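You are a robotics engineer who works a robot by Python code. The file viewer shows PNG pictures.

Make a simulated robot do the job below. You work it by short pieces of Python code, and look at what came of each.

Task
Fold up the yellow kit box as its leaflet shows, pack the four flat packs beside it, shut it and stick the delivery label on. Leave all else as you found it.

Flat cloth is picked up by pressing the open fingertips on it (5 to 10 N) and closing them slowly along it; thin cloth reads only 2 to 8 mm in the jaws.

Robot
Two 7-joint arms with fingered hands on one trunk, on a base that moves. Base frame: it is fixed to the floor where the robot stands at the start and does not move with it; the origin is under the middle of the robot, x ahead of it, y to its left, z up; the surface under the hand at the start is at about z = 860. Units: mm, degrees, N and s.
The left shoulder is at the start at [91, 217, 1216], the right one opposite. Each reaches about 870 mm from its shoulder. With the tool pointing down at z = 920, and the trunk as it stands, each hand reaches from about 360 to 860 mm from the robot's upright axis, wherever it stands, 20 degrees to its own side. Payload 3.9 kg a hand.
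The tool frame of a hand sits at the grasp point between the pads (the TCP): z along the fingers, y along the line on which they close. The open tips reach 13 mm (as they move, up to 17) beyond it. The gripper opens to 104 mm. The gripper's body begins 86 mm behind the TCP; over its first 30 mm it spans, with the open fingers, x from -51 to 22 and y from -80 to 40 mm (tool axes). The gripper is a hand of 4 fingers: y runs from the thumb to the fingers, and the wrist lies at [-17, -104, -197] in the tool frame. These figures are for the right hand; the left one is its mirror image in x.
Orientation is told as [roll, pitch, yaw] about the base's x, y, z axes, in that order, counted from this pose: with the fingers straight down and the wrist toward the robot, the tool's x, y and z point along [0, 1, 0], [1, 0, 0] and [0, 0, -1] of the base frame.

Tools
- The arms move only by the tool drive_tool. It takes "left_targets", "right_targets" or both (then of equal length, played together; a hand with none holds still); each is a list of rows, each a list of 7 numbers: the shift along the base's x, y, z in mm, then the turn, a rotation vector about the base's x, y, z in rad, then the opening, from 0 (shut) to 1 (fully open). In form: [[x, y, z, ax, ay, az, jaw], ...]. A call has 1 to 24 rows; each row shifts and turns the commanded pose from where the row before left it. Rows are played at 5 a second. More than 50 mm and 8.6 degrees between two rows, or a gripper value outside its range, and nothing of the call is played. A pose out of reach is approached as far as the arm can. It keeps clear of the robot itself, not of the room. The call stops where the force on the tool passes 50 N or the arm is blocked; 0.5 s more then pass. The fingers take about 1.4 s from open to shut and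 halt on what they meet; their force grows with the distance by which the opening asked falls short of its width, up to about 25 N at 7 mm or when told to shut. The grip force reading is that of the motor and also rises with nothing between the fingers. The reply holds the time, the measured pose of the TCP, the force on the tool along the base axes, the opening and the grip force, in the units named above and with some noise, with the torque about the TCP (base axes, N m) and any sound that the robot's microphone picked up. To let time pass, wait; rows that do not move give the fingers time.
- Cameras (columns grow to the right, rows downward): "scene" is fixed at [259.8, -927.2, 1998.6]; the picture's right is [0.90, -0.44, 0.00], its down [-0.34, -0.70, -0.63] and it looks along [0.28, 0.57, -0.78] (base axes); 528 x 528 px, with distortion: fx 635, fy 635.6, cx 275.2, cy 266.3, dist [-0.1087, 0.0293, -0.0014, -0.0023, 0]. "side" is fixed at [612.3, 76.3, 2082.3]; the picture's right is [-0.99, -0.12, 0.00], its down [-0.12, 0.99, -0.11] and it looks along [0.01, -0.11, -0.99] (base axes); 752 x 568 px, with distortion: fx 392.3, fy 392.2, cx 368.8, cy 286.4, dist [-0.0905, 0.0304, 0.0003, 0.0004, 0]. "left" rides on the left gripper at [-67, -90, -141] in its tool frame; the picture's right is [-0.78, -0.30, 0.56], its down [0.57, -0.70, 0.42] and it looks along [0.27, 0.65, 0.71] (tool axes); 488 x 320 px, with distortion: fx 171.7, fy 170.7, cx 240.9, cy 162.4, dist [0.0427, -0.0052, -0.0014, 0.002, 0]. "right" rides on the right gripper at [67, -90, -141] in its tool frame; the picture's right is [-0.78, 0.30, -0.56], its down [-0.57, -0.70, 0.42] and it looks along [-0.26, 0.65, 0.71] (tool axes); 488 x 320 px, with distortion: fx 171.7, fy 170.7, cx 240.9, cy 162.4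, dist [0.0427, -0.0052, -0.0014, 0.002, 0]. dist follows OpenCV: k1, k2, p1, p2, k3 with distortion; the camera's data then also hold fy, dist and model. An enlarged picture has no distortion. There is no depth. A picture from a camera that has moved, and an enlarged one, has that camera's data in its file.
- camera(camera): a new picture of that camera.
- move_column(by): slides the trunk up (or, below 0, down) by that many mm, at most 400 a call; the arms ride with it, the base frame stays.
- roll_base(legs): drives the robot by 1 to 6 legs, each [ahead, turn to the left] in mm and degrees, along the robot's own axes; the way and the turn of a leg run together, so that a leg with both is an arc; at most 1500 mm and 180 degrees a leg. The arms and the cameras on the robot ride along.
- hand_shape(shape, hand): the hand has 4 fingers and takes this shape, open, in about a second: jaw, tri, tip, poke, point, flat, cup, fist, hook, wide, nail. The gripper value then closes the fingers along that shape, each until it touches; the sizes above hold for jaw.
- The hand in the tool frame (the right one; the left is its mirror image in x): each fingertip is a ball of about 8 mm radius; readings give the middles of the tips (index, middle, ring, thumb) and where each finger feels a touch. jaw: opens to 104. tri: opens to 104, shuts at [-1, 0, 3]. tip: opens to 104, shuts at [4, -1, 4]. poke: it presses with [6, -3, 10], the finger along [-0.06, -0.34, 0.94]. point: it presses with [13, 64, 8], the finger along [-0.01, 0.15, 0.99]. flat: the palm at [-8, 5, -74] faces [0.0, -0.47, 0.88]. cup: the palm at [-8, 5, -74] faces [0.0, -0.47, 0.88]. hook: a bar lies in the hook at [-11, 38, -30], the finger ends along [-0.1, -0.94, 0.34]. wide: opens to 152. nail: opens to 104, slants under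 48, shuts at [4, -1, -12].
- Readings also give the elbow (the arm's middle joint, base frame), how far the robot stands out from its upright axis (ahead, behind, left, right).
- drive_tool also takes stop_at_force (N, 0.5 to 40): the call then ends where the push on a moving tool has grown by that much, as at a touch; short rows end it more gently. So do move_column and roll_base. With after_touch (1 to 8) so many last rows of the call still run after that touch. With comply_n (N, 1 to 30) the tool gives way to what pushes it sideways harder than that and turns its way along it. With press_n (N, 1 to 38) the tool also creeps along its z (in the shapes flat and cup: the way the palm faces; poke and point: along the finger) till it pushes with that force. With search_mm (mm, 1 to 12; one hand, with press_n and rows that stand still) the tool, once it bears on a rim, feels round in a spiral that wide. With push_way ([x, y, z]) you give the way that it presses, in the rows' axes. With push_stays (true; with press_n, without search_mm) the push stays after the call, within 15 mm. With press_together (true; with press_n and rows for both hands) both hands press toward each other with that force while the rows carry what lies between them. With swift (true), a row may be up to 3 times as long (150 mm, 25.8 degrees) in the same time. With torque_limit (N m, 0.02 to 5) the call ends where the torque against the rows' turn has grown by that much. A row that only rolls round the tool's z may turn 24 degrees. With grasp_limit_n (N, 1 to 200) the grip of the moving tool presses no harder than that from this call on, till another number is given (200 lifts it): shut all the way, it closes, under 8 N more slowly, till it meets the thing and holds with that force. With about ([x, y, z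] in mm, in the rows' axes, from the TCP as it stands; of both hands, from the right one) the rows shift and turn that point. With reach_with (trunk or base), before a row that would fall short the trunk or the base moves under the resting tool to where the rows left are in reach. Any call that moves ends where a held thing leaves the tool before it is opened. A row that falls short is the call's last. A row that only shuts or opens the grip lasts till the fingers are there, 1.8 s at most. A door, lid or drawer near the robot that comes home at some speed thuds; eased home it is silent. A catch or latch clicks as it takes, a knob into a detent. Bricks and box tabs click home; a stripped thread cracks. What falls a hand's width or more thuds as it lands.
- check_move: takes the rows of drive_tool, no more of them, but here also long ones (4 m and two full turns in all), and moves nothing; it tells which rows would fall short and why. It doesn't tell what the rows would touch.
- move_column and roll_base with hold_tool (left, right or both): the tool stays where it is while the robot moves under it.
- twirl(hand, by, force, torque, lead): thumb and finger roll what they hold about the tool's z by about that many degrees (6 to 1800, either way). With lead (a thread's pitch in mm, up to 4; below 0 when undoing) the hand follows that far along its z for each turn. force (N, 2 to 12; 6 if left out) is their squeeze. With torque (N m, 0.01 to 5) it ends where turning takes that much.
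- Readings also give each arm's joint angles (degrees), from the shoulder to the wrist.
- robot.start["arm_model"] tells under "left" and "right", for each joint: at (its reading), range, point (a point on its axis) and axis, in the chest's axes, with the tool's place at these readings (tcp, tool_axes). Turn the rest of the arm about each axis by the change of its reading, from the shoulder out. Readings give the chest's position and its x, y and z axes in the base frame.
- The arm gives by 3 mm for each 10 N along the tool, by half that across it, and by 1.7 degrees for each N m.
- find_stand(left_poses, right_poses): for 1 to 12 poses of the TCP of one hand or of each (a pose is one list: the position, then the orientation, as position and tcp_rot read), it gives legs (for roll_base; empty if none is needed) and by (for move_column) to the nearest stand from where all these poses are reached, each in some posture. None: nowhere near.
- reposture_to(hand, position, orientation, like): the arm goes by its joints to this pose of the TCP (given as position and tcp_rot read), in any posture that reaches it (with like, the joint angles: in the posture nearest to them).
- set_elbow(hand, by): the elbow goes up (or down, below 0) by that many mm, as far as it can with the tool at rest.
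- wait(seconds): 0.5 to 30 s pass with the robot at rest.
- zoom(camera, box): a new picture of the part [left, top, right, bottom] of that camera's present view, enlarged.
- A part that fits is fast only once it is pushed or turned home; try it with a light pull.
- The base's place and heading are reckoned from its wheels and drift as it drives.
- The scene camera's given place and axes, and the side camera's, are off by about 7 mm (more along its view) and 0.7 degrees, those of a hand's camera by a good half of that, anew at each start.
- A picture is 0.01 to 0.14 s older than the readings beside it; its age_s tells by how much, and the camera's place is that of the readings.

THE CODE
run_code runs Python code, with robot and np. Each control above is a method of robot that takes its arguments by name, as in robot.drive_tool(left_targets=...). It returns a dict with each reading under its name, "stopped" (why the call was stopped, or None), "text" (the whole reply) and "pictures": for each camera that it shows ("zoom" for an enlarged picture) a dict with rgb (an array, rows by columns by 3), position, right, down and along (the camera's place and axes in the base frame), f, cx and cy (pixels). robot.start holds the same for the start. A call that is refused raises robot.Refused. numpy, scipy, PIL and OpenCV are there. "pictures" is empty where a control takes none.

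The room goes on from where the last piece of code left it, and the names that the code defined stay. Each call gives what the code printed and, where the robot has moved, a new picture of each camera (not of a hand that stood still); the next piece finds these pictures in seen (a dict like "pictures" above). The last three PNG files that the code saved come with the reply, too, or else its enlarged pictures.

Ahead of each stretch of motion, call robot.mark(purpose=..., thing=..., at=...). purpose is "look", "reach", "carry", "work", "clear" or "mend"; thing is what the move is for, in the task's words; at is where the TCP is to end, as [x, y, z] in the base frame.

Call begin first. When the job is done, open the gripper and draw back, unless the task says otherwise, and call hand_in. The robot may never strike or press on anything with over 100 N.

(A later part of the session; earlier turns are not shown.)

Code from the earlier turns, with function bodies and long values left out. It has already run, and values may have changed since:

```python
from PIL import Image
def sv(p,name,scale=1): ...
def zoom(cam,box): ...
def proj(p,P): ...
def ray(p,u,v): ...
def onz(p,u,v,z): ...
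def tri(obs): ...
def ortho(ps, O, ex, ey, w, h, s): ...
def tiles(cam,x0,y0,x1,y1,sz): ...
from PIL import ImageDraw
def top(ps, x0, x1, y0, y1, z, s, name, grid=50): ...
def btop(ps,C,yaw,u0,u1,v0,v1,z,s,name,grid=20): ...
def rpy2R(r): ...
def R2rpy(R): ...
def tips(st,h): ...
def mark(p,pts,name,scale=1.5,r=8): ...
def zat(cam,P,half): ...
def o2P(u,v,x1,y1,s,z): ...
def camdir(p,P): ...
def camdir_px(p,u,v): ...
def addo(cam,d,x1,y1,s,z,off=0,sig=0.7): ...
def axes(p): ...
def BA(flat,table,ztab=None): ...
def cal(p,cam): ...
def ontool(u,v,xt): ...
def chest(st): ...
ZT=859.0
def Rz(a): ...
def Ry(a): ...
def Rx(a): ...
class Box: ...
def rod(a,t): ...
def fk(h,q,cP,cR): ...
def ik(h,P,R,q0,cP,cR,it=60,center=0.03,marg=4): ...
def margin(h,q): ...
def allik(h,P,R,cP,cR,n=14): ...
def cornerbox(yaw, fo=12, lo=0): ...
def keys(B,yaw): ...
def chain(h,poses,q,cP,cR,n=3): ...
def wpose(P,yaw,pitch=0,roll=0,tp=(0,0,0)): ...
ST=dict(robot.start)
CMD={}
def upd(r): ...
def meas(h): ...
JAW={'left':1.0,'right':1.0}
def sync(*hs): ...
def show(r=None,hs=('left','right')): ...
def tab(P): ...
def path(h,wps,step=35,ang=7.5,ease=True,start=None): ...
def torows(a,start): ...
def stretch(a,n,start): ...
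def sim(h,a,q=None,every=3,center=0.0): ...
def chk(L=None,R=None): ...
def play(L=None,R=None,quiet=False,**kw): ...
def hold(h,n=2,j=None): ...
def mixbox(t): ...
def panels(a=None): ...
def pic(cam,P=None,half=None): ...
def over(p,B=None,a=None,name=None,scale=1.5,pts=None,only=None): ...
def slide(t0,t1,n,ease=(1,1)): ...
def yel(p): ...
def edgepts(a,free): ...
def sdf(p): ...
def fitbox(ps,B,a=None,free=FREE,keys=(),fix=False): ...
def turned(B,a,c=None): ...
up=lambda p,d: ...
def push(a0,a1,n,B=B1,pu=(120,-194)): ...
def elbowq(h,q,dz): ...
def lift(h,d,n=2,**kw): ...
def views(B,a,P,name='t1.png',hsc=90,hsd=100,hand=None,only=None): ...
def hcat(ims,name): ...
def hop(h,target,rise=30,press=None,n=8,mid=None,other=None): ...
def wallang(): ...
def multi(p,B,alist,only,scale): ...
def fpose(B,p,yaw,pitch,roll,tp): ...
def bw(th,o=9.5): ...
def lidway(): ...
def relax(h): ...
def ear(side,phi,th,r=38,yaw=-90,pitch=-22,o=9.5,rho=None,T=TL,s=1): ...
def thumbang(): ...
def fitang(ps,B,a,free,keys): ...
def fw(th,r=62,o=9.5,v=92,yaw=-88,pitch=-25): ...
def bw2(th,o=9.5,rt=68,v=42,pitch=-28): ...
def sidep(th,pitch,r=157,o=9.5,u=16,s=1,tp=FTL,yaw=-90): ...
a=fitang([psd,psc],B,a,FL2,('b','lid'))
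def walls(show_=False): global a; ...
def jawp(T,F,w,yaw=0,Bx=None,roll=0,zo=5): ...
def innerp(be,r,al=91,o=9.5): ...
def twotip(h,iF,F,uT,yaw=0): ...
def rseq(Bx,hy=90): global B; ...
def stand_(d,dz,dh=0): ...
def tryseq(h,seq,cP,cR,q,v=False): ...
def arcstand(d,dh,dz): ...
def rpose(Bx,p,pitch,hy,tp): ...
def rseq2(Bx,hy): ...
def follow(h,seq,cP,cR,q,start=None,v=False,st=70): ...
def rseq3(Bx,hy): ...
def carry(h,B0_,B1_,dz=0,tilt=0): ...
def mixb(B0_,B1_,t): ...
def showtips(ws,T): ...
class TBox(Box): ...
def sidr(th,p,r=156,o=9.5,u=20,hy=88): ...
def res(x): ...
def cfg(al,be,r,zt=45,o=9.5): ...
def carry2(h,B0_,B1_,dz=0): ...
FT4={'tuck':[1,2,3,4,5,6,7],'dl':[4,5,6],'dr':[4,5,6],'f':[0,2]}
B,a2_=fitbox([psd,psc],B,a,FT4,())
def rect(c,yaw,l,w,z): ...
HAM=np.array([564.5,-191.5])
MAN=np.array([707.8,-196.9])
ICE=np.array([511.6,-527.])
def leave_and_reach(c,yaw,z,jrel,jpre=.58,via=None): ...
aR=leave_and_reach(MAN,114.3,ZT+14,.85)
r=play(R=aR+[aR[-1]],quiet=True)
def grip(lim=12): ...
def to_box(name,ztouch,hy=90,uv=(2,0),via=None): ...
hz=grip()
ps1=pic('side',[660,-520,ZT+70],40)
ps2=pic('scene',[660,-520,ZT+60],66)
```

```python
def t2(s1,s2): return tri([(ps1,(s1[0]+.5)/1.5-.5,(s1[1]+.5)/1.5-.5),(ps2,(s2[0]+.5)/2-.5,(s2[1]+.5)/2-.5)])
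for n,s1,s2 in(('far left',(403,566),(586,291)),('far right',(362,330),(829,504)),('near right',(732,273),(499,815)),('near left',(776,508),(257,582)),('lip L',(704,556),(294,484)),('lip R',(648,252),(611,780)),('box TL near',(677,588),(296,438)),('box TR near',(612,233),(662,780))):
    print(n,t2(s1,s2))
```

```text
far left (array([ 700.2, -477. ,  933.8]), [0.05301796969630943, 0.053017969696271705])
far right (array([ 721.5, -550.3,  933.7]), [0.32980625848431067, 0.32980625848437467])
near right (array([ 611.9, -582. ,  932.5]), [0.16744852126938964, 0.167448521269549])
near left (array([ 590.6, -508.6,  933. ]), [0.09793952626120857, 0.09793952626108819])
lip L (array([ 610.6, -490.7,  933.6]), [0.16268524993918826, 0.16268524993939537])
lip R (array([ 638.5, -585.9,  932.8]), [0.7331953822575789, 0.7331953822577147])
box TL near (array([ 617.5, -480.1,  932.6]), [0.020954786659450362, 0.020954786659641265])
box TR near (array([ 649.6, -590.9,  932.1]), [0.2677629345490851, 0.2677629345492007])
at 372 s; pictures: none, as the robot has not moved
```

```python
LAB=np.array([[700.2,-477,933.8],[721.5,-550.3,933.7],[611.9,-582,932.5],[590.6,-508.6,933.]])
ICEg=ICE+[-2.5,-3]
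sync('right');P,R=CMD['right'];pb=B.b(P)
w=[(*B.pose((pb[0],pb[1],pb[2]+30),90),.55),(*B.pose((pb[0]-6,pb[1]-15,118),90),.55),(*B.pose((-22,-170,125),72),.55),(*wpose([570,-200,985],45),.55),(*wpose([503,-490,965],4),.55),(*wpose([*ICEg,ZT+60],0),.55),(*wpose([*ICEg,ZT+13.5],0),.55)]
JAW['right']=.55
aR=[(P,R,.55)]+path('right',w,step=[16,35,48,48,48,25,16],ang=8);print(len(aR));sim('right',aR,every=4)
```

```text
33
  r 0 [617. 327. 892.] [ 69.  38. -57.  98.  95. -67. -28.] e 0 el [ 540.  -95. 1049.] wr [ 667.  232. 1087.]
  r 4 [616. 319. 964.] [ 74.  40. -52.  99. 100. -73. -25.] e 0 el [ 545.  -96. 1081.] wr [ 666.  226. 1161.]
  r 8 [647. 182. 984.] [ 64.  64. -43. 114. 104. -71. -18.] e 0 el [ 502. -219. 1094.] wr [ 670.   79. 1180.]
  r 12 [631.  23. 985.] [ 42. 103. -27. 129. 120. -56. -19.] e 0 el [ 362. -324. 1175.] wr [ 618.  -82. 1181.]
  r 16 [ 587. -133.  985.] [ 44. 144. -46. 132. 156. -43. -46.] e 0 el [ 211. -279. 1292.] wr [ 539. -227. 1181.]
  r 18 [ 567. -212.  985.] [ 77. 145. -77. 134. 133. -52. -33.] e 21 el [ 167. -313. 1223.] wr [ 515. -283. 1180.]
  r 19 [ 557. -254.  984.] [ 75. 145. -79. 129. 132. -53. -33.] e 43 el [ 168. -312. 1224.] wr [ 516. -314. 1177.]
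  r 20 [ 545. -300.  983.] [ 70. 145. -79. 123. 136. -52. -36.] e 58 el [ 171. -307. 1236.] wr [ 513. -355. 1172.]
  r 21 [ 533. -345.  981.] [ 49. 145. -71. 111. 155. -49. -51.] e 66 el [ 196. -287. 1279.] wr [ 505. -408. 1170.]
  r 22 [ 522. -389.  978.] [ 49. 145. -76. 107. 156. -48. -53.] e 63 el [ 195. -289. 1276.] wr [ 484. -446. 1157.]
  r 23 [ 513. -428.  975.] [ 48. 145. -82.  96. 162. -53. -59.] e 50 el [ 195. -289. 1276.] wr [ 448. -502. 1163.]
  r 24 [ 506. -462.  970.] [ 48. 145. -85.  93. 162. -51. -58.] e 39 el [ 194. -290. 1274.] wr [ 430. -522. 1161.]
  r 25 [ 503. -487.  966.] [ 48. 145. -86.  92. 162. -49. -55.] e 30 el [ 194. -290. 1274.] wr [ 418. -532. 1158.]
  r 26 [ 504. -506.  956.] [ 48. 145. -89.  92. 162. -46. -55.] e 13 el [ 192. -291. 1272.] wr [ 409. -537. 1151.]
  r 28 [ 509. -530.  920.] [ 51. 142. -94.  90. 162. -41. -56.] e 0 el [ 200. -302. 1259.] wr [ 405. -547. 1117.]
  r 32 [ 509. -530.  872.] [  57.  138. -102.   89.  162.  -37.  -60.] e 0 el [ 208. -315. 1241.] wr [ 405. -547. 1069.]
at 372 s; pictures: none, as the robot has not moved
```

```python
w=[(*B.pose((pb[0],pb[1],pb[2]+30),90),.55),(*B.pose((pb[0]-6,pb[1]-15,118),90),.55),(*B.pose((-22,-170,125),72),.55),(*wpose([690,-80,975],50),.55),(*wpose([630,-350,968],18),.55),(*wpose([515,-500,955],2),.55),(*wpose([*ICEg,ZT+55],0),.55),(*wpose([*ICEg,ZT+13.5],0),.55)]
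aR=[(P,R,.55)]+path('right',w,step=[16,35,48,48,48,42,22,16],ang=8);print(len(aR));sim('right',aR,every=4);print();sim('right',aR,every=4,center=0.03)
kw={'right_targets':torows([aR[int(round(i))] for i in np.linspace(0,len(aR)-1,24)],CMD['right']).tolist()};print(robot.check_move(**kw)['text'])
```

```text
34
  r 0 [617. 327. 892.] [ 69.  38. -57.  98.  95. -67. -28.] e 0 el [ 540.  -95. 1049.] wr [ 667.  232. 1087.]
  r 4 [616. 319. 965.] [ 74.  40. -52.  99. 100. -73. -25.] e 0 el [ 545.  -96. 1082.] wr [ 666.  225. 1162.]
  r 8 [645. 178. 984.] [ 64.  65. -43. 115. 104. -71. -18.] e 0 el [ 499. -223. 1094.] wr [ 667.   75. 1180.]
  r 12 [679.  20. 979.] [ 46.  95. -33. 122. 111. -59. -13.] e 0 el [ 392. -316. 1148.] wr [ 654.  -83. 1176.]
  r 16 [ 686. -139.  973.] [ 35. 125. -38. 120. 131. -41. -20.] e 0 el [ 291. -312. 1248.] wr [ 622. -223. 1170.]
  r 20 [ 647. -302.  970.] [ 40. 139. -59. 113. 147. -38. -35.] e 0 el [ 235. -292. 1280.] wr [ 559. -360. 1166.]
  r 24 [ 568. -435.  964.] [ 51. 145. -80. 103. 151. -42. -44.] e 3 el [ 192. -291. 1272.] wr [ 470. -472. 1160.]
  r 25 [ 541. -464.  961.] [ 44. 145. -81.  97. 162. -44. -53.] e 11 el [ 202. -285. 1283.] wr [ 446. -500. 1156.]
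  r 26 [ 522. -487.  958.] [ 46. 145. -85.  95. 162. -45. -54.] e 13 el [ 197. -288. 1278.] wr [ 427. -520. 1152.]
  r 27 [ 514. -504.  953.] [ 47. 145. -87.  93. 162. -44. -54.] e 8 el [ 195. -289. 1275.] wr [ 415. -529. 1149.]
  r 28 [ 511. -519.  940.] [ 49. 144. -91.  92. 162. -43. -55.] e 0 el [ 195. -294. 1269.] wr [ 407. -538. 1136.]
  r 32 [ 509. -530.  880.] [  56.  139. -101.   90.  162.  -38.  -59.] e 0 el [ 207. -313. 1244.] wr [ 405. -547. 1076.]
  r 33 [ 509. -530.  872.] [  57.  138. -102.   89.  162.  -37.  -60.] e 0 el [ 208. -315. 1241.] wr [ 405. -547. 1069.]

  r 0 [617. 327. 892.] [ 69.  38. -57.  98.  95. -67. -28.] e 0 el [ 540.  -95. 1047.] wr [ 667.  232. 1087.]
  r 4 [616. 319. 965.] [ 74.  40. -52.  99. 100. -73. -24.] e 0 el [ 545.  -96. 1081.] wr [ 666.  225. 1162.]
  r 8 [645. 178. 984.] [ 64.  65. -43. 115. 104. -71. -18.] e 0 el [ 499. -223. 1095.] wr [ 667.   75. 1180.]
  r 12 [679.  20. 979.] [ 42.  93. -28. 122. 109. -60. -12.] e 0 el [ 393. -317. 1137.] wr [ 654.  -83. 1176.]
  r 16 [ 686. -139.  973.] [ 39. 124. -41. 121. 129. -42. -19.] e 0 el [ 290. -315. 1244.] wr [ 622. -223. 1170.]
  r 20 [ 647. -302.  970.] [ 73. 136. -82. 116. 125. -46. -22.] e 0 el [ 214. -325. 1223.] wr [ 559. -360. 1166.]
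  r 24 [ 568. -435.  964.] [ 51. 145. -80. 103. 151. -42. -44.] e 3 el [ 192. -291. 1272.] wr [ 470. -472. 1160.]
  r 25 [ 541. -464.  961.] [ 44. 145. -81.  97. 162. -44. -53.] e 11 el [ 202. -285. 1283.] wr [ 446. -500. 1156.]
  r 26 [ 522. -487.  958.] [ 46. 145. -85.  95. 162. -45. -54.] e 13 el [ 197. -288. 1278.] wr [ 427. -520. 1152.]
  r 27 [ 514. -504.  953.] [ 47. 145. -87.  93. 162. -44. -54.] e 8 el [ 195. -289. 1275.] wr [ 415. -529. 1149.]
  r 28 [ 511. -519.  940.] [ 57. 145. -94.  93. 153. -44. -50.] e 0 el [ 180. -299. 1255.] wr [ 407. -538. 1136.]
  r 32 [ 509. -530.  880.] [  81.  145. -112.   93.  134.  -42.  -43.] e 0 el [ 163. -321. 1196.] wr [ 405. -547. 1076.]
  r 33 [ 509. -530.  872.] [  83.  145. -113.   93.  133.  -41.  -43.] e 0 el [ 164. -323. 1192.] wr [ 405. -547. 1069.]
every row is in reach
right fingertips at the last pose, as now bent (base frame): [[546.0, -520.0, 869.0], [547.0, -541.0, 869.0], [547.0, -563.0, 871.0], [465.0, -529.0, 870.0]]
at 372 s; pictures: scene, side
```

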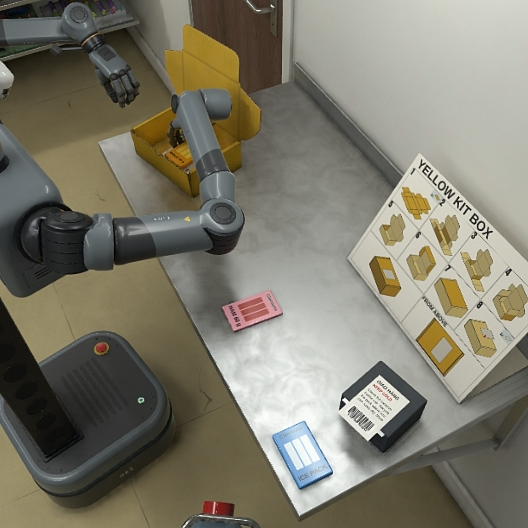

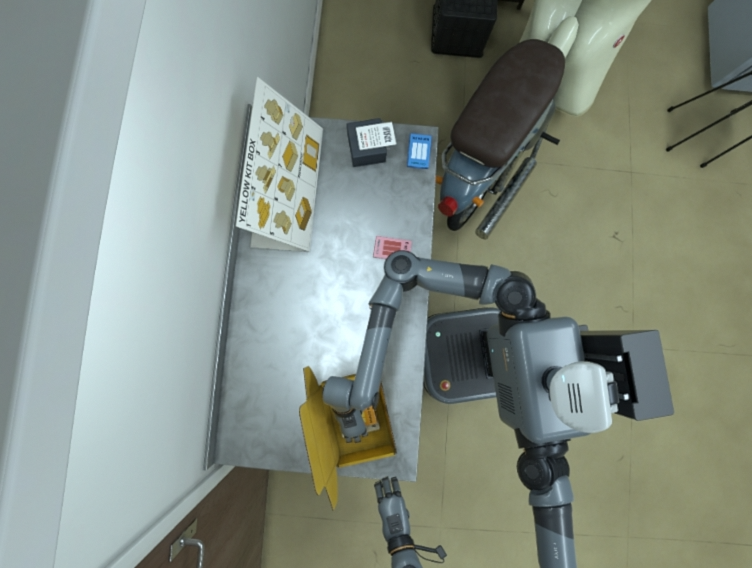

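```python
w2=w[:5]+[(*wpose([520,-490,962],3),.55),(*wpose([*ICEg,ZT+85],0),.55)]
aR=[(P,R,.55)]+path('right',w2,step=[16,35,48,48,48,42,22],ang=8)
robot.mark(purpose='reach',thing='ice pack',at=[509,-530,872])
r=play(R=aR)
if np.linalg.norm(np.array(ST['right_position'])-aR[-1][0])<5 and not r['stopped']:
    r=play(R=path('right',[(*wpose([*ICEg,ZT+13.5],0),.55)],step=16)+[(*wpose([*ICEg,ZT+13.5],0),.55)]);print(tips(ST,'right').round(1))
```

```text
* right joints allow a turn about the tool's z of [160.0, -80.0]
t 380.7 chest [118.7, 129.3, 1090.4] base [117.3, 129.3, 13.8]
right [507.2, -529.9, 944.4] [0.0, 0.3, -0.1] F [0.4, -0.7, -0.6] T [-0.02, -0.01, -0.02] gap 84.2 0.1 q [-39.  55.  71.  97.  81. -86. -22.] el [ 164. -336.  993.]
  * right_touch [None, [-11.2, 50.9, 12.8], None, None]
  * right joints allow a turn about the tool's z of [190.0, -90.0]
t 382.2 chest [118.5, 129.5, 1090.0] base [117.3, 129.3, 13.8]
right [510.5, -529.4, 873.6] [0.0, 0.1, -0.1] F [0.0, 0.6, 2.0] T [0.0, -0.11, 0.0] gap 84.3 0.0 q [-38.  50.  64.  97.  78. -79. -25.] el [ 150. -322.  967.]
[[ 560.  -519.5  870.2]
 [ 560.1 -540.4  870.6]
 [ 560.4 -562.9  872.7]
 [ 460.4 -529.6  871. ]]
at 382 s; pictures: scene, right, side
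```

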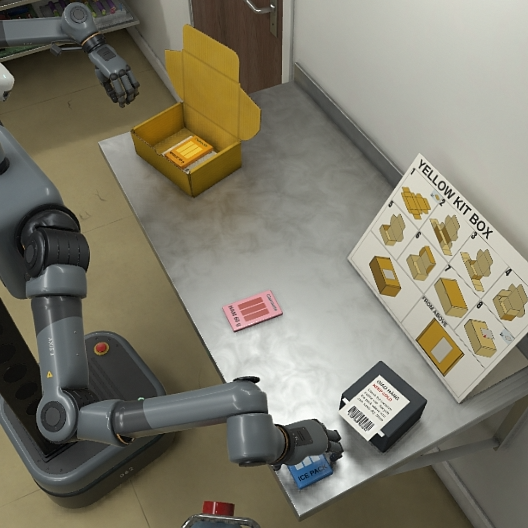

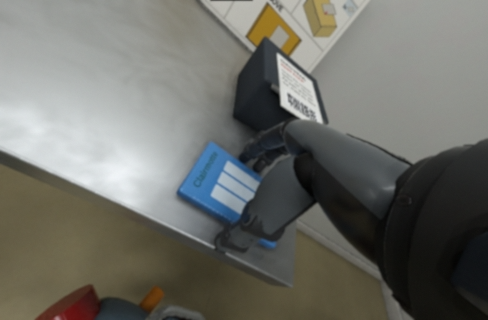

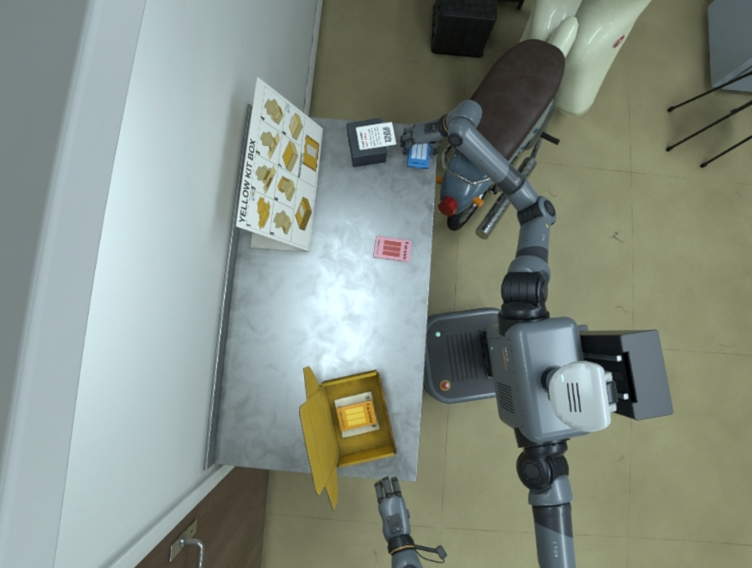

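```python
P,R=CMD['right'];CMD['right']=(P,R)
r=play(R=[(P+[0,0,1.2],R,.55)],quiet=True)
hz=grip()
via=[(*wpose([515,-485,965],3),0.),(*wpose([630,-340,975],25),0.),(*wpose([690,-70,982],62),0.)]
if 62<ST['right_finger_gap']<73:
    P,R=CMD['right']
    robot.mark(purpose='carry',thing='ice pack',at=B.w([2,0,48]).round().tolist())
    w=[(P+[-2,0,14],R,0.),(P+[-5,4,62],R,0.)]+via+[(*B.pose((-22,-175,130),78),0.),(*B.pose((-2,-18,122),90),0.),(*B.pose((2,0,95),90),0.),(*B.pose((2,0,34+hz+9),90),0.)]
    aR=path('right',w,step=[7,20,35,45,45,45,42,22,16],ang=7);print(len(aR))
    r=play(R=aR);print(B.b(ST['right_position']).round(1))
    if not r['stopped']:
        r=play(R=path('right',[(*B.pose((2,0,34+hz-8),90),0.)],step=4,ease=False),stop_at_force=3.5,quiet=True);print(r['stopped'] and 'touch',B.b(ST['right_position']).round(1),ST['right_contact_force'],ST['right_finger_gap'])
```

```text
grip 64.4 11.8 [[11.3, 34.6, 3.9], [-11.0, 34.6, 4.2], [-33.1, 34.6, 0.3], [0.4, -35.0, 2.5]] [0.1, 0.1, -0.6] [510.4, -529.4, 873.6]
31
  * right_touch [[11.3, 35.2, 4.1], [-11.0, 34.8, 4.3], [-34.0, 35.0, -0.5], [-0.1, -35.0, 2.6]]
  * right joints allow a turn about the tool's z of [190.0, -110.0]
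t 391.7 chest [118.4, 129.3, 1089.9] base [117.3, 129.4, 13.8]
right [615.9, 326.4, 916.3] [-0.1, 0.3, 108.7] F [0.8, 0.6, -0.7] T [-0.02, -0.02, 0.01] gap 63.9 12.3 q [ 66.  33. -48.  98.  90. -76. -25.] el [ 539.  -81. 1026.]
[ 1.5 -0.2 57.3]
  dev right [-1.7  1.2  8. ] 0.4
touch [ 0.8  1.7 48.6] [0.4, -0.1, 0.4] 63.8
at 393 s; pictures: scene, right, side
```

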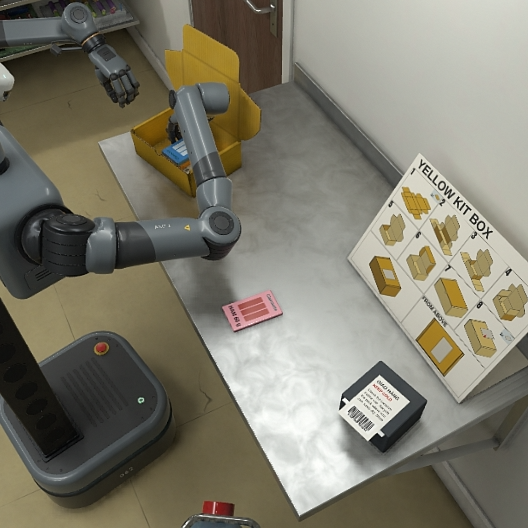

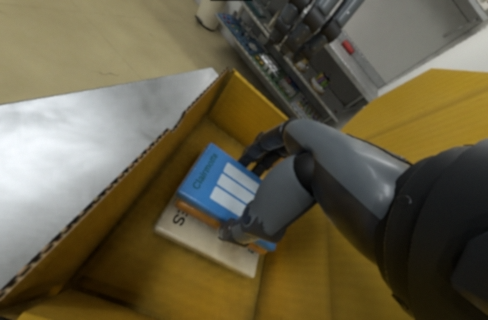

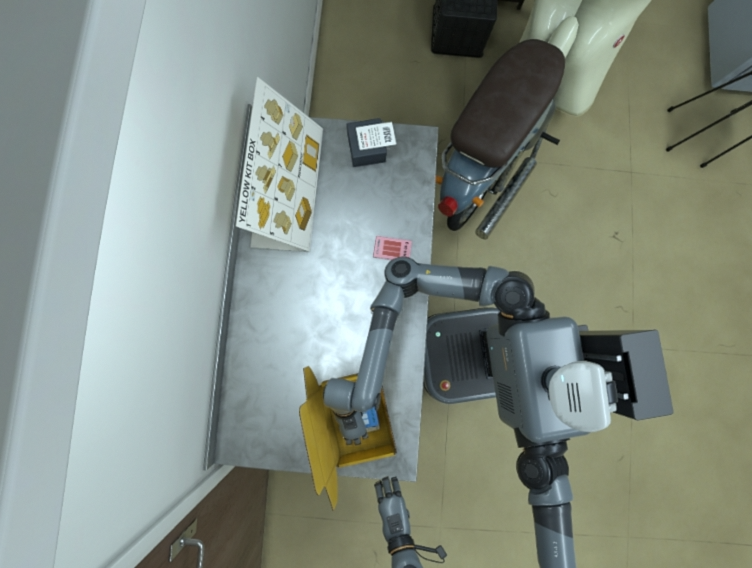

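```python
aR=leave_and_reach(HAM,88.3,ZT+20,.55,.56,via=[(*wpose([625,-40,965],95),.56)]);print(len(aR))
robot.mark(purpose='reach',thing='ham pack',at=[564,-192,872])
r=play(R=aR);
r=play(R=path('right',[(*wpose([*HAM,ZT+9],88.3),.56)],step=3,ease=False),stop_at_force=2.5,quiet=True);print(r['stopped'] and 'touch',ST['right_position'],ST['right_contact_force'],tips(ST,'right').round(1))
if r['stopped']: hz=grip(10)
```

```text
24
  * right joints allow a turn about the tool's z of [60.0, -140.0]
t 399.3 chest [118.0, 129.5, 1092.7] base [117.3, 129.4, 13.8]
right [564.2, -193.2, 878.4] [0.3, 0.1, 88.3] F [0.0, -0.4, -1.1] T [-0.01, 0.01, 0.01] gap 83.1 0.0 q [-27.  67.  38. 120. 112. -92. -60.] el [ 238. -351. 1007.]
  dev right [ 0.7 -1.   4.4] 0.3
touch [565.2, -192.5, 872.4] [0.2, -0.4, -0.3] [[ 555.1 -143.5  868.6]
 [ 577.6 -142.6  868.1]
 [ 599.9 -143.6  872.1]
 [ 564.5 -243.   869.3]]
grip 64.1 10.1 [[10.2, 33.3, 3.6], [-10.9, 34.1, 4.7], [-33.3, 34.7, 3.9], [0.0, -36.6, 3.5]] [-0.3, -1.0, 0.4] [565.2, -192.6, 872.8]
at 402 s; pictures: scene, right, side
```

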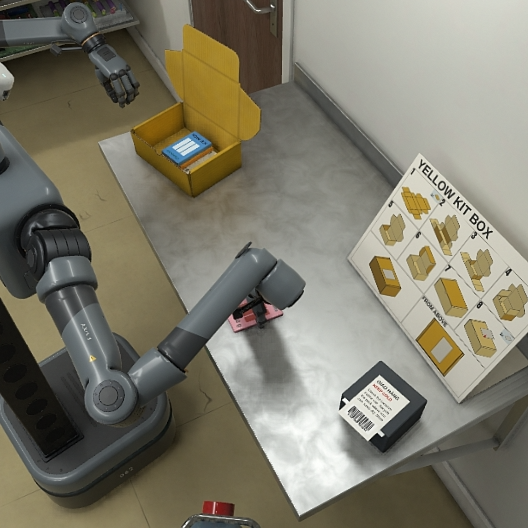

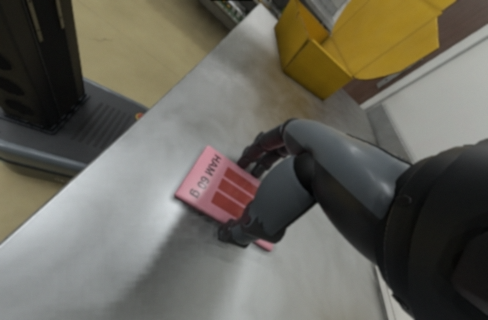

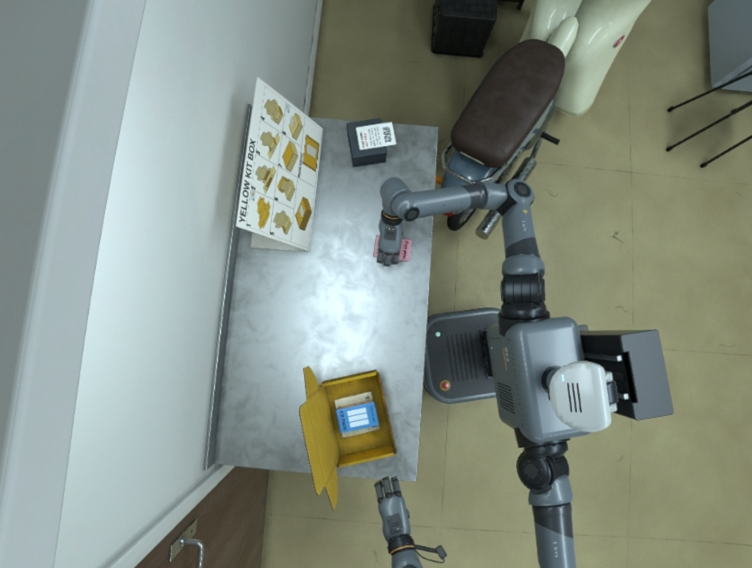

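```python
ok=to_box('ham pack',49+hz,via=[(*wpose([622,-45,972],95),0.)],uv=(1,0))
```

```text
dev right [   0.3 -384.7   40.5] 14.0
23 stopped in row 11 (right hand): the held thing left the tool; the commanded pose is now the measured one [-123.9 -363.9  112.3] 35.5 [0.6, 0.5, -0.1]
at 405 s; pictures: scene, right, side
```

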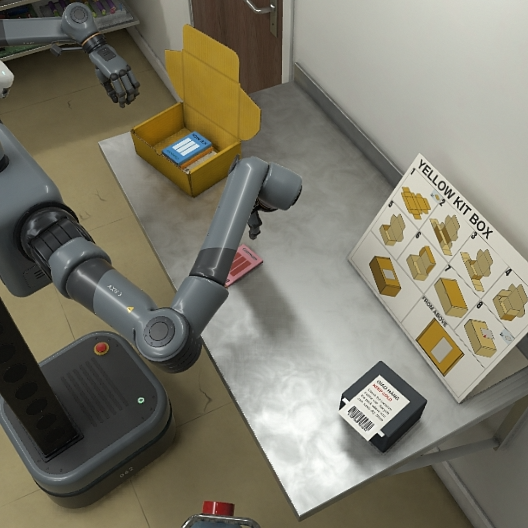

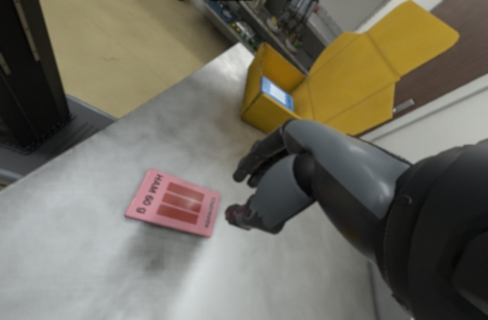

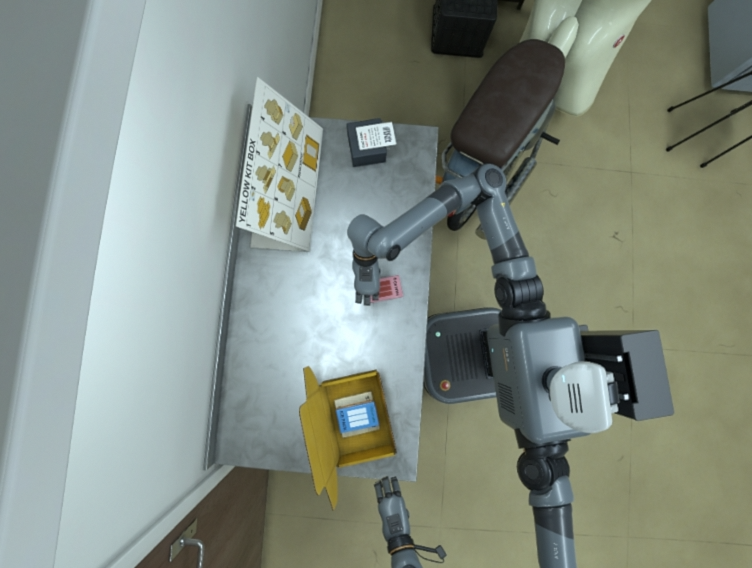

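```python
x,y=575,-60
p=pic('side',[x,y,ZT+10],34);top([p],x-85,x+85,y-85,y+85,ZT+9.5,2.6,'t1.png',grid=20);i1=Image.open('t1.png').copy()
p=pic('scene',[x,y,ZT+10],52);top([p],x-85,x+85,y-85,y+85,ZT+9.5,2.6,'t1.png',grid=20);i2=Image.open('t1.png').copy()
p=pic('right',[x,y,ZT+10],55);top([p],x-85,x+85,y-85,y+85,ZT+9.5,2.6,'t1.png',grid=20);i3=Image.open('t1.png').copy()
hcat([i1,i2,i3,Image.fromarray(p['rgb'])],'t1.png');show(hs=('right',));print(r.get('heard'),ST.get('heard'))
```

```text
t 404.7 chest [116.7, 128.8, 1096.4] base [117.2, 129.4, 13.8]
right [615.6, -58.3, 971.3] [0.2, 0.5, 95.0] F [0.6, 0.5, -0.1] T [0.04, -0.02, 0.0] gap 35.5 0.1 q [  9.  89.   9. 119. 125. -81. -47.] el [ 350. -339. 1100.]
None click, click
at 406 s; pictures: t1.png
```

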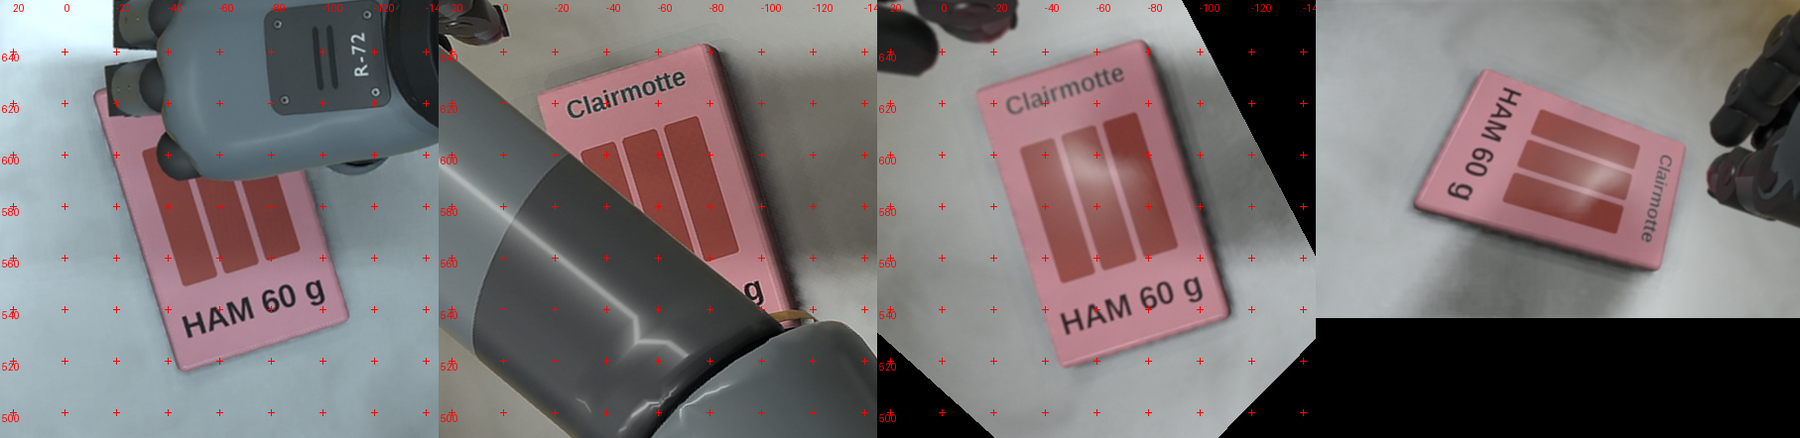

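```python
HAM=np.array([579.8,-61.4]);sync('right')
robot.mark(purpose='mend',thing='ham pack',at=[580,-61,872])
r=upd(robot.hand_shape(shape='tri',hand='right'));JAW['right']=1;print(ST['right_fingertips'])
aR=path('right',[(*wpose([*HAM,ZT+60],107),.8),(*wpose([*HAM,ZT+19],107),.78)],step=[25,14])
r=play(R=aR+[aR[-1]],quiet=True);print(ST['right_fingertips'],ST['right_finger_gap'],tips(ST,'right').round(1))
pr=pic('right');hcat([mark(pr,rect(HAM,17,113,68,ZT+9.5)+list(tips(ST,'right')),None,1.8,4)],'t1.png')
```

```text
[[12.0, 55.5, 3.6], [-10.8, 54.8, 5.2], [-30.4, -8.2, -49.8], [1.0, -58.2, 2.3]]
[[11.3, 47.5, 4.2], [-11.0, 49.1, 3.8], [-30.1, -6.8, -54.2], [-0.9, -50.3, 3.7]] 82.6 [[ 555.5  -17.6  873.9]
 [ 576.4   -9.4  874.3]
 [ 611.3  -57.3  932. ]
 [ 596.1 -107.4  874. ]]
at 409 s; pictures: scene, right, side, t1.png
```

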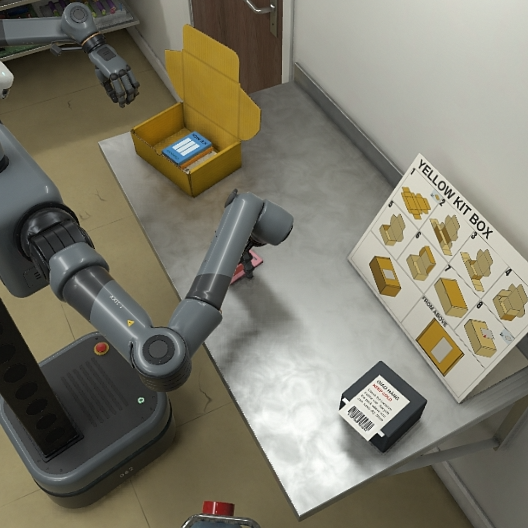

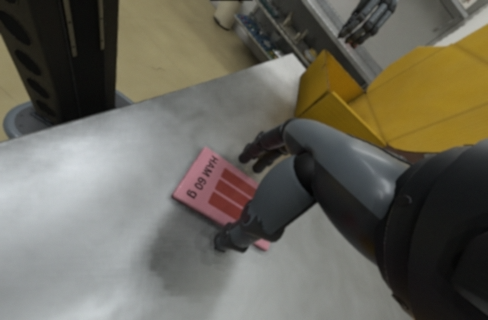

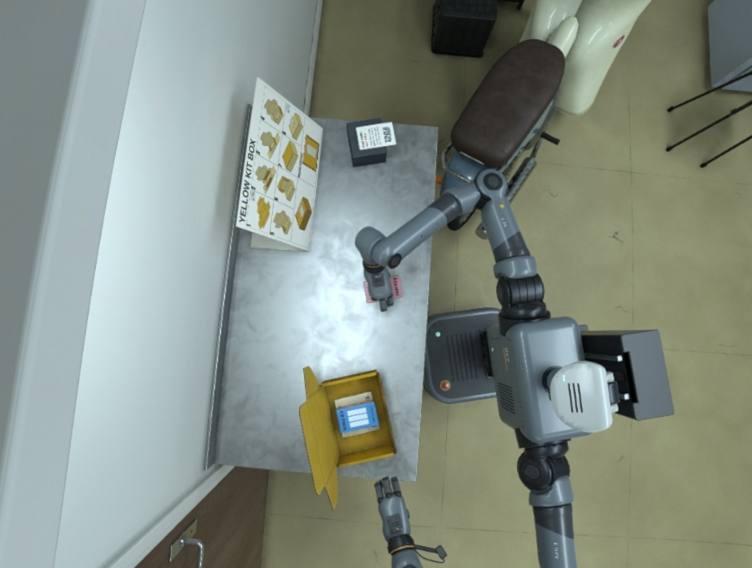

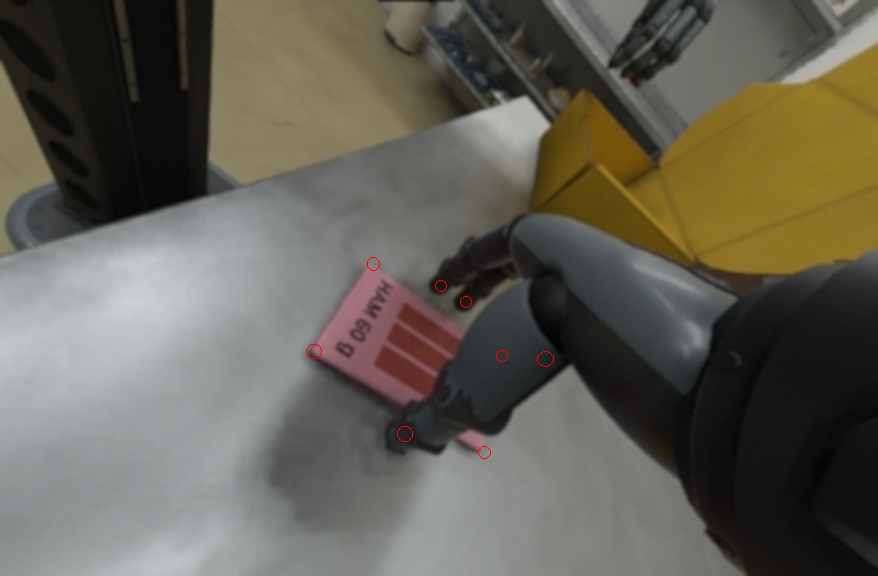

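```python
P,R=CMD['right']
r=play(R=[(P+[0,0,-3],R,.73)]+[(P+[0,0,-3],R,.73)]*5,press_n=5,quiet=True);print(ST['right_position'],ST['right_contact_force'],tips(ST,'right').round(1)[:,2],ST['right_finger_gap'])
r=play(R=hold('right',3,0.),press_n=5,grasp_limit_n=7,quiet=True);print(ST['right_position'],ST['right_contact_force'],tips(ST,'right').round(1)[:,2],ST['right_finger_gap'],ST['right_grasp_force'],ST['right_touch'],ST['right_fingertips'])
P,R=CMD['right']
r=play(R=[(P+[0,0,4],R,0.),(P+[0,0,9],R,0.),(P+[0,0,14],R,0.)]+[(P+[0,0,14],R,0.)]*3,quiet=True);print(r['stopped'],ST['right_position'],ST['right_finger_gap'],ST['right_grasp_force'],ST['right_touch'],ST['right_fingertips'])
z1=pic('right',[*HAM,ZT+20],60);z2=pic('scene',[*HAM,ZT+20],40);hcat([Image.fromarray(z1['rgb']),Image.fromarray(z2['rgb'])],'t1.png')
```

```text
dev right [ 1.8  1.  -2.4] 0.3
[581.6, -60.4, 872.6] [0.4, -0.4, 5.7] [869.2 868.6 926.7 870.4] 74.3
[581.7, -60.0, 872.2] [-0.6, -0.1, 7.6] [868.5 869.4 929.2 869.3] 64.0 7.2 [[10.9, 34.7, 4.9], [-11.2, 38.1, 9.5], None, [0.5, -39.0, 5.9]] [[10.0, 39.2, 3.8], [-12.1, 40.8, 3.0], [-29.7, -7.1, -57.0], [0.0, -41.3, 2.8]]
None [582.4, -59.3, 883.3] 63.9 7.3 [[10.0, 35.1, 4.0], [-11.4, 34.8, 4.2], None, [0.1, -35.7, 3.8]] [[10.0, 39.2, 3.8], [-10.9, 41.5, 4.2], [-30.0, -5.5, -63.7], [0.0, -41.3, 2.8]]
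at 413 s; pictures: scene, right, side, t1.png
```

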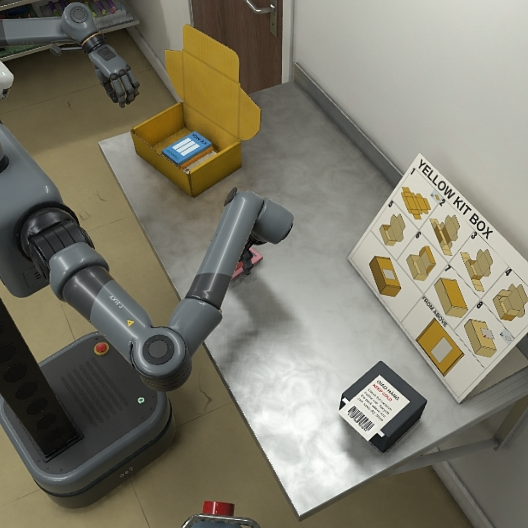

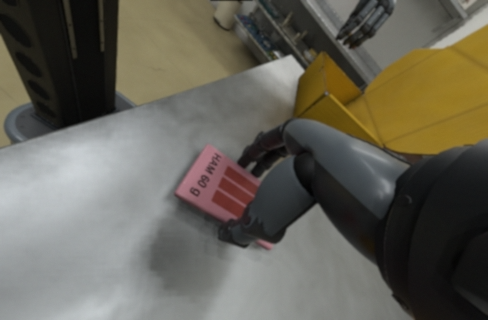

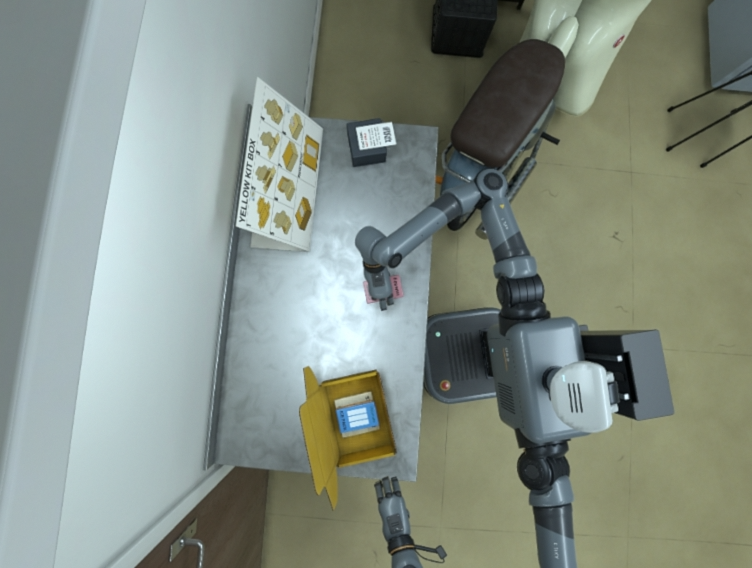

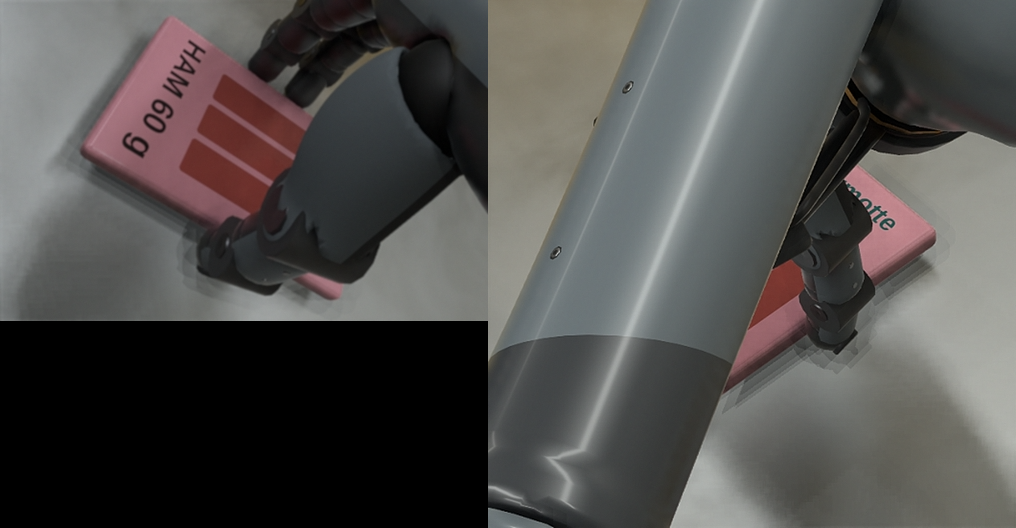

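```python
robot.mark(purpose='carry',thing='ham pack',at=B.w([1,0,62]).round().tolist())
aR=path('right',[(*B.pose((-70,-300,30),89),0.),(*B.pose((-25,-215,32),90),0.)],step=22)
r=play(R=aR,quiet=True);print(len(aR),r['stopped'],B.b(ST['right_position']).round(),ST['right_finger_gap'],ST['right_grasp_force'],ST['right_touch'])
z1b=pic('right',np.array(ST['right_position'])+[-2,-2,-4],60);hcat([Image.fromarray(z1['rgb']),Image.fromarray(z1b['rgb'])],'t1.png')
```

```text
10 None [ -25. -215.   32.] 63.9 7.0 [[9.3, 34.9, 3.7], [-10.9, 34.6, 4.2], None, [-0.3, -34.4, 3.4]]
at 416 s; pictures: scene, right, side, t1.png
```

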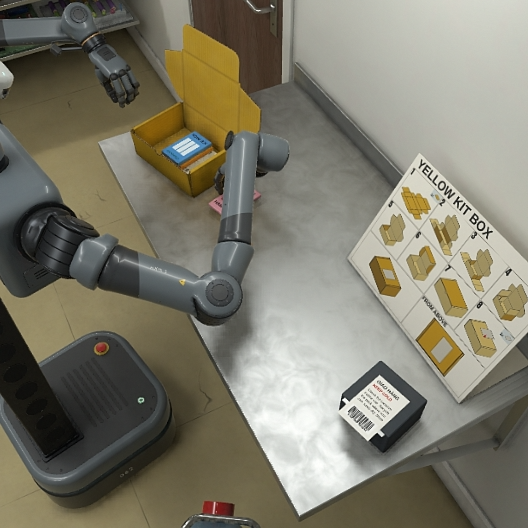

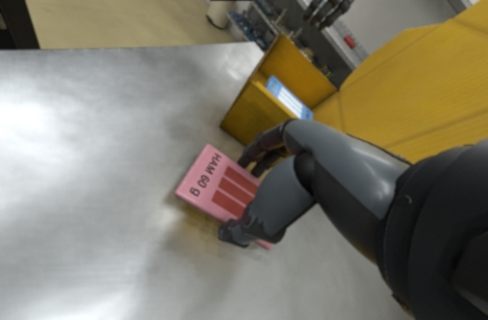

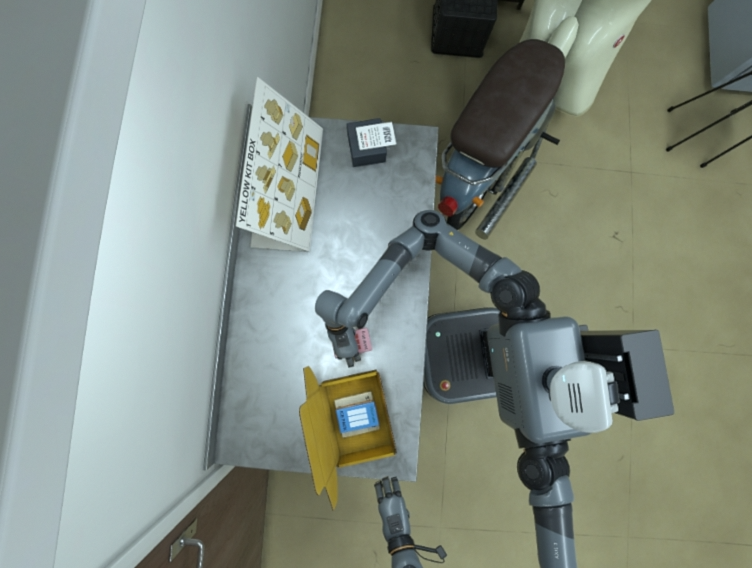

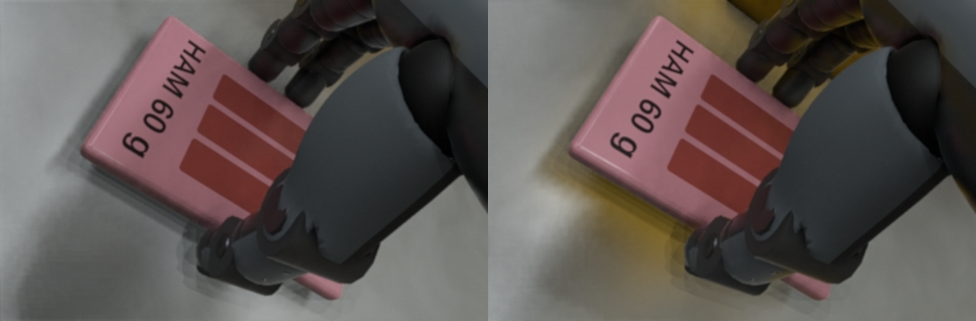

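```python
aR=path('right',[(*B.pose((-22,-208,75),90),0.),(*B.pose((-16,-178,111),90),0.),(*B.pose((-3,-45,110),90),0.),(*B.pose((1,0,90),90),0.),(*B.pose((1,0,70),90),0.)],step=[16,20,26,20,12])
r=play(R=aR,quiet=True);print(len(aR),r['stopped'],B.b(ST['right_position']).round(),ST['right_finger_gap'],ST['right_grasp_force'],ST['right_touch'])
if not r['stopped']:
    r=play(R=path('right',[(*B.pose((1,0,54),90),0.)],step=4,ease=False),stop_at_force=3,quiet=True);print(r['stopped'] and 'touch',B.b(ST['right_position']).round(1),ST['right_contact_force'],ST['right_finger_gap'])
```

```text
16 None [ 0.  1. 69.] 63.9 7.0 [[9.9, 35.3, 3.7], [-10.6, 34.8, 4.6], None, [0.6, -35.8, 4.2]]
  dev right [0.2 1.2 6.9] 0.3
touch [ 1.5  1.  60.9] [0.9, -0.8, 0.6] 64.1
at 421 s; pictures: scene, right, side
```

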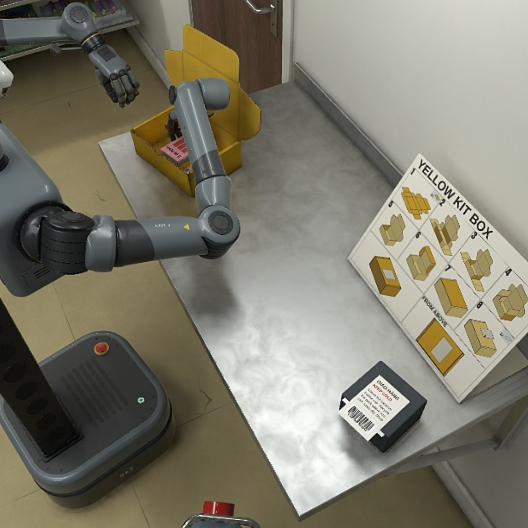

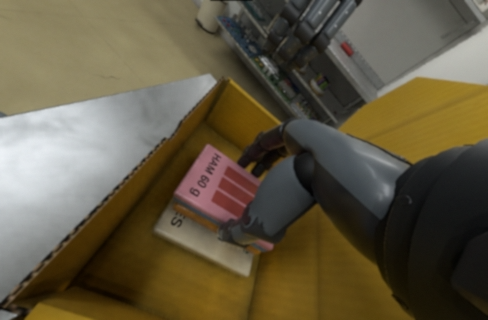

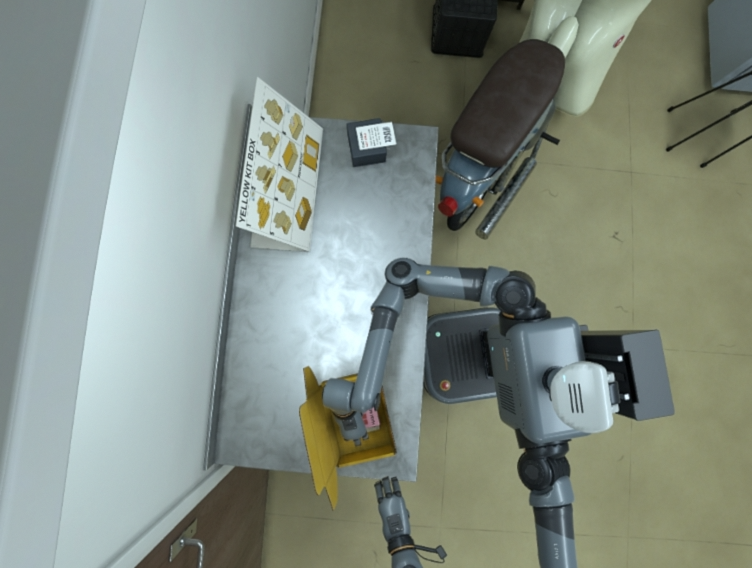

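```python
sync('right');P,R=CMD['right'];pb=B.b(P);JAW['right']=.8
aR=[(P,R,.8)]+path('right',[(*B.pose((pb[0],pb[1],pb[2]+35),90),.8),(*B.pose((-5,-20,150),80,-5),.8),(*B.pose((15,-35,235),50,-18),.8)],step=[14,30,40])
robot.mark(purpose='clear',thing='ham pack',at=aR[-1][0].round().tolist())
r=play(R=aR,quiet=True,grasp_limit_n=200)
robot.mark(purpose='reach',thing='tuck flap of the lid',at=B.w([80,-15,280]).round().tolist())
r=upd(robot.roll_base(legs=[[-100,0]]));sync()
r=upd(robot.hand_shape(shape='tri',hand='left'));JAW['left']=1;show(r)
def hpts(j,h='right'):
    L_=lambda p,q:np.array(p,float)*(1-j)+np.array(q,float)*j;o=[]
    for x in(11,-11):
        c=[L_((x,8,4),(x,60,4)),L_((x,22,-13),(x,63,-18)),L_((x,40,-35),(x,62,-45)),np.array((x,25,-78.))]
        for p,q in zip(c[:-1],c[1:]):o+=[(*(p+(q-p)*t),8.5 if p is c[0] else 10,1) for t in(0,.33,.66)]
    c=[L_((0,-9,3),(0,-60,1)),L_((0,-25,-20),(0,-60,-27)),L_((2,-42,-55),(2,-56,-65)),np.array((2,-45,-100.))]
    for k,(p,q) in enumerate(zip(c[:-1],c[1:])):o+=[(*(p+(q-p)*t),(8.5,11,15)[k],2) for t in(0,.33,.66)]
    o+=[(-30,-7,-56,10,3),(-33,25,-50,11,3),(-33,25,-78,11,3),(11,25,-78,11,3),(-11,25,-78,11,3),(-25,5,-100,24,3),(0,5,-100,24,3),(-14,-35,-122,36,3),(-17,-75,-160,40,4),(-17,-104,-197,62,4),(67,-90,-141,24,5),(35,-85,-150,14,5)]
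    o=np.array(o)
    if h=='left':o[:,0]*=-1
    return o
def drawhand(p,scale=1.3):
    im=over(p,B,a,scale=scale,pts=[],only=('lid','tuck','dl','dr','f'));d=ImageDraw.Draw(im)
    for h in('left','right'):
        P,R=meas(h);H=hpts(min(1,ST[h+'_finger_gap']/104) if JAW[h]>0 else 0,h);W=P+H[:,:3]@R.T
        for w_,rr in zip(W,H[:,3]):
            u,v=(proj(p,w_)+.5)*scale;s=rr*p['f']/((w_-p['position'])@p['along'])*scale;d.ellipse([u-s,v-s,u+s,v+s],outline=(255,0,0))
    return im
psd=pic('side',B.w([-30,30,150]),130);psc=pic('scene',B.w([-30,30,170]),135)
B,a2_=fitbox([psd,psc],B,a,FT4,())
hcat([drawhand(psd),drawhand(psc,1.4)],'t1.png')
```

```text
t 427.0 chest [21.0, 105.1, 1096.9] base [23.6, 101.7, 13.8]
left [401.3, 464.9, 986.8] [-0.8, -11.2, -65.6] F [0.4, -0.1, 0.1] T [0.02, 0.0, 0.02] gap 102.0 0.1 q [ 39. 106. -47. 107. -28.  63.  99.] el [  15.  619. 1175.]
right [542.6, 274.1, 1092.6] [-0.2, -18.1, 69.4] F [-0.3, 0.3, 0.8] T [0.0, -0.04, 0.03] gap 80.2 0.1 q [ 63.  45. -33. 119.  69. -70.  22.] el [ 433. -166. 1052.]
fit [614.51, 326.41, 18.99] inliers 0.42
at 427 s; pictures: scene, right, left, side, t1.png
```

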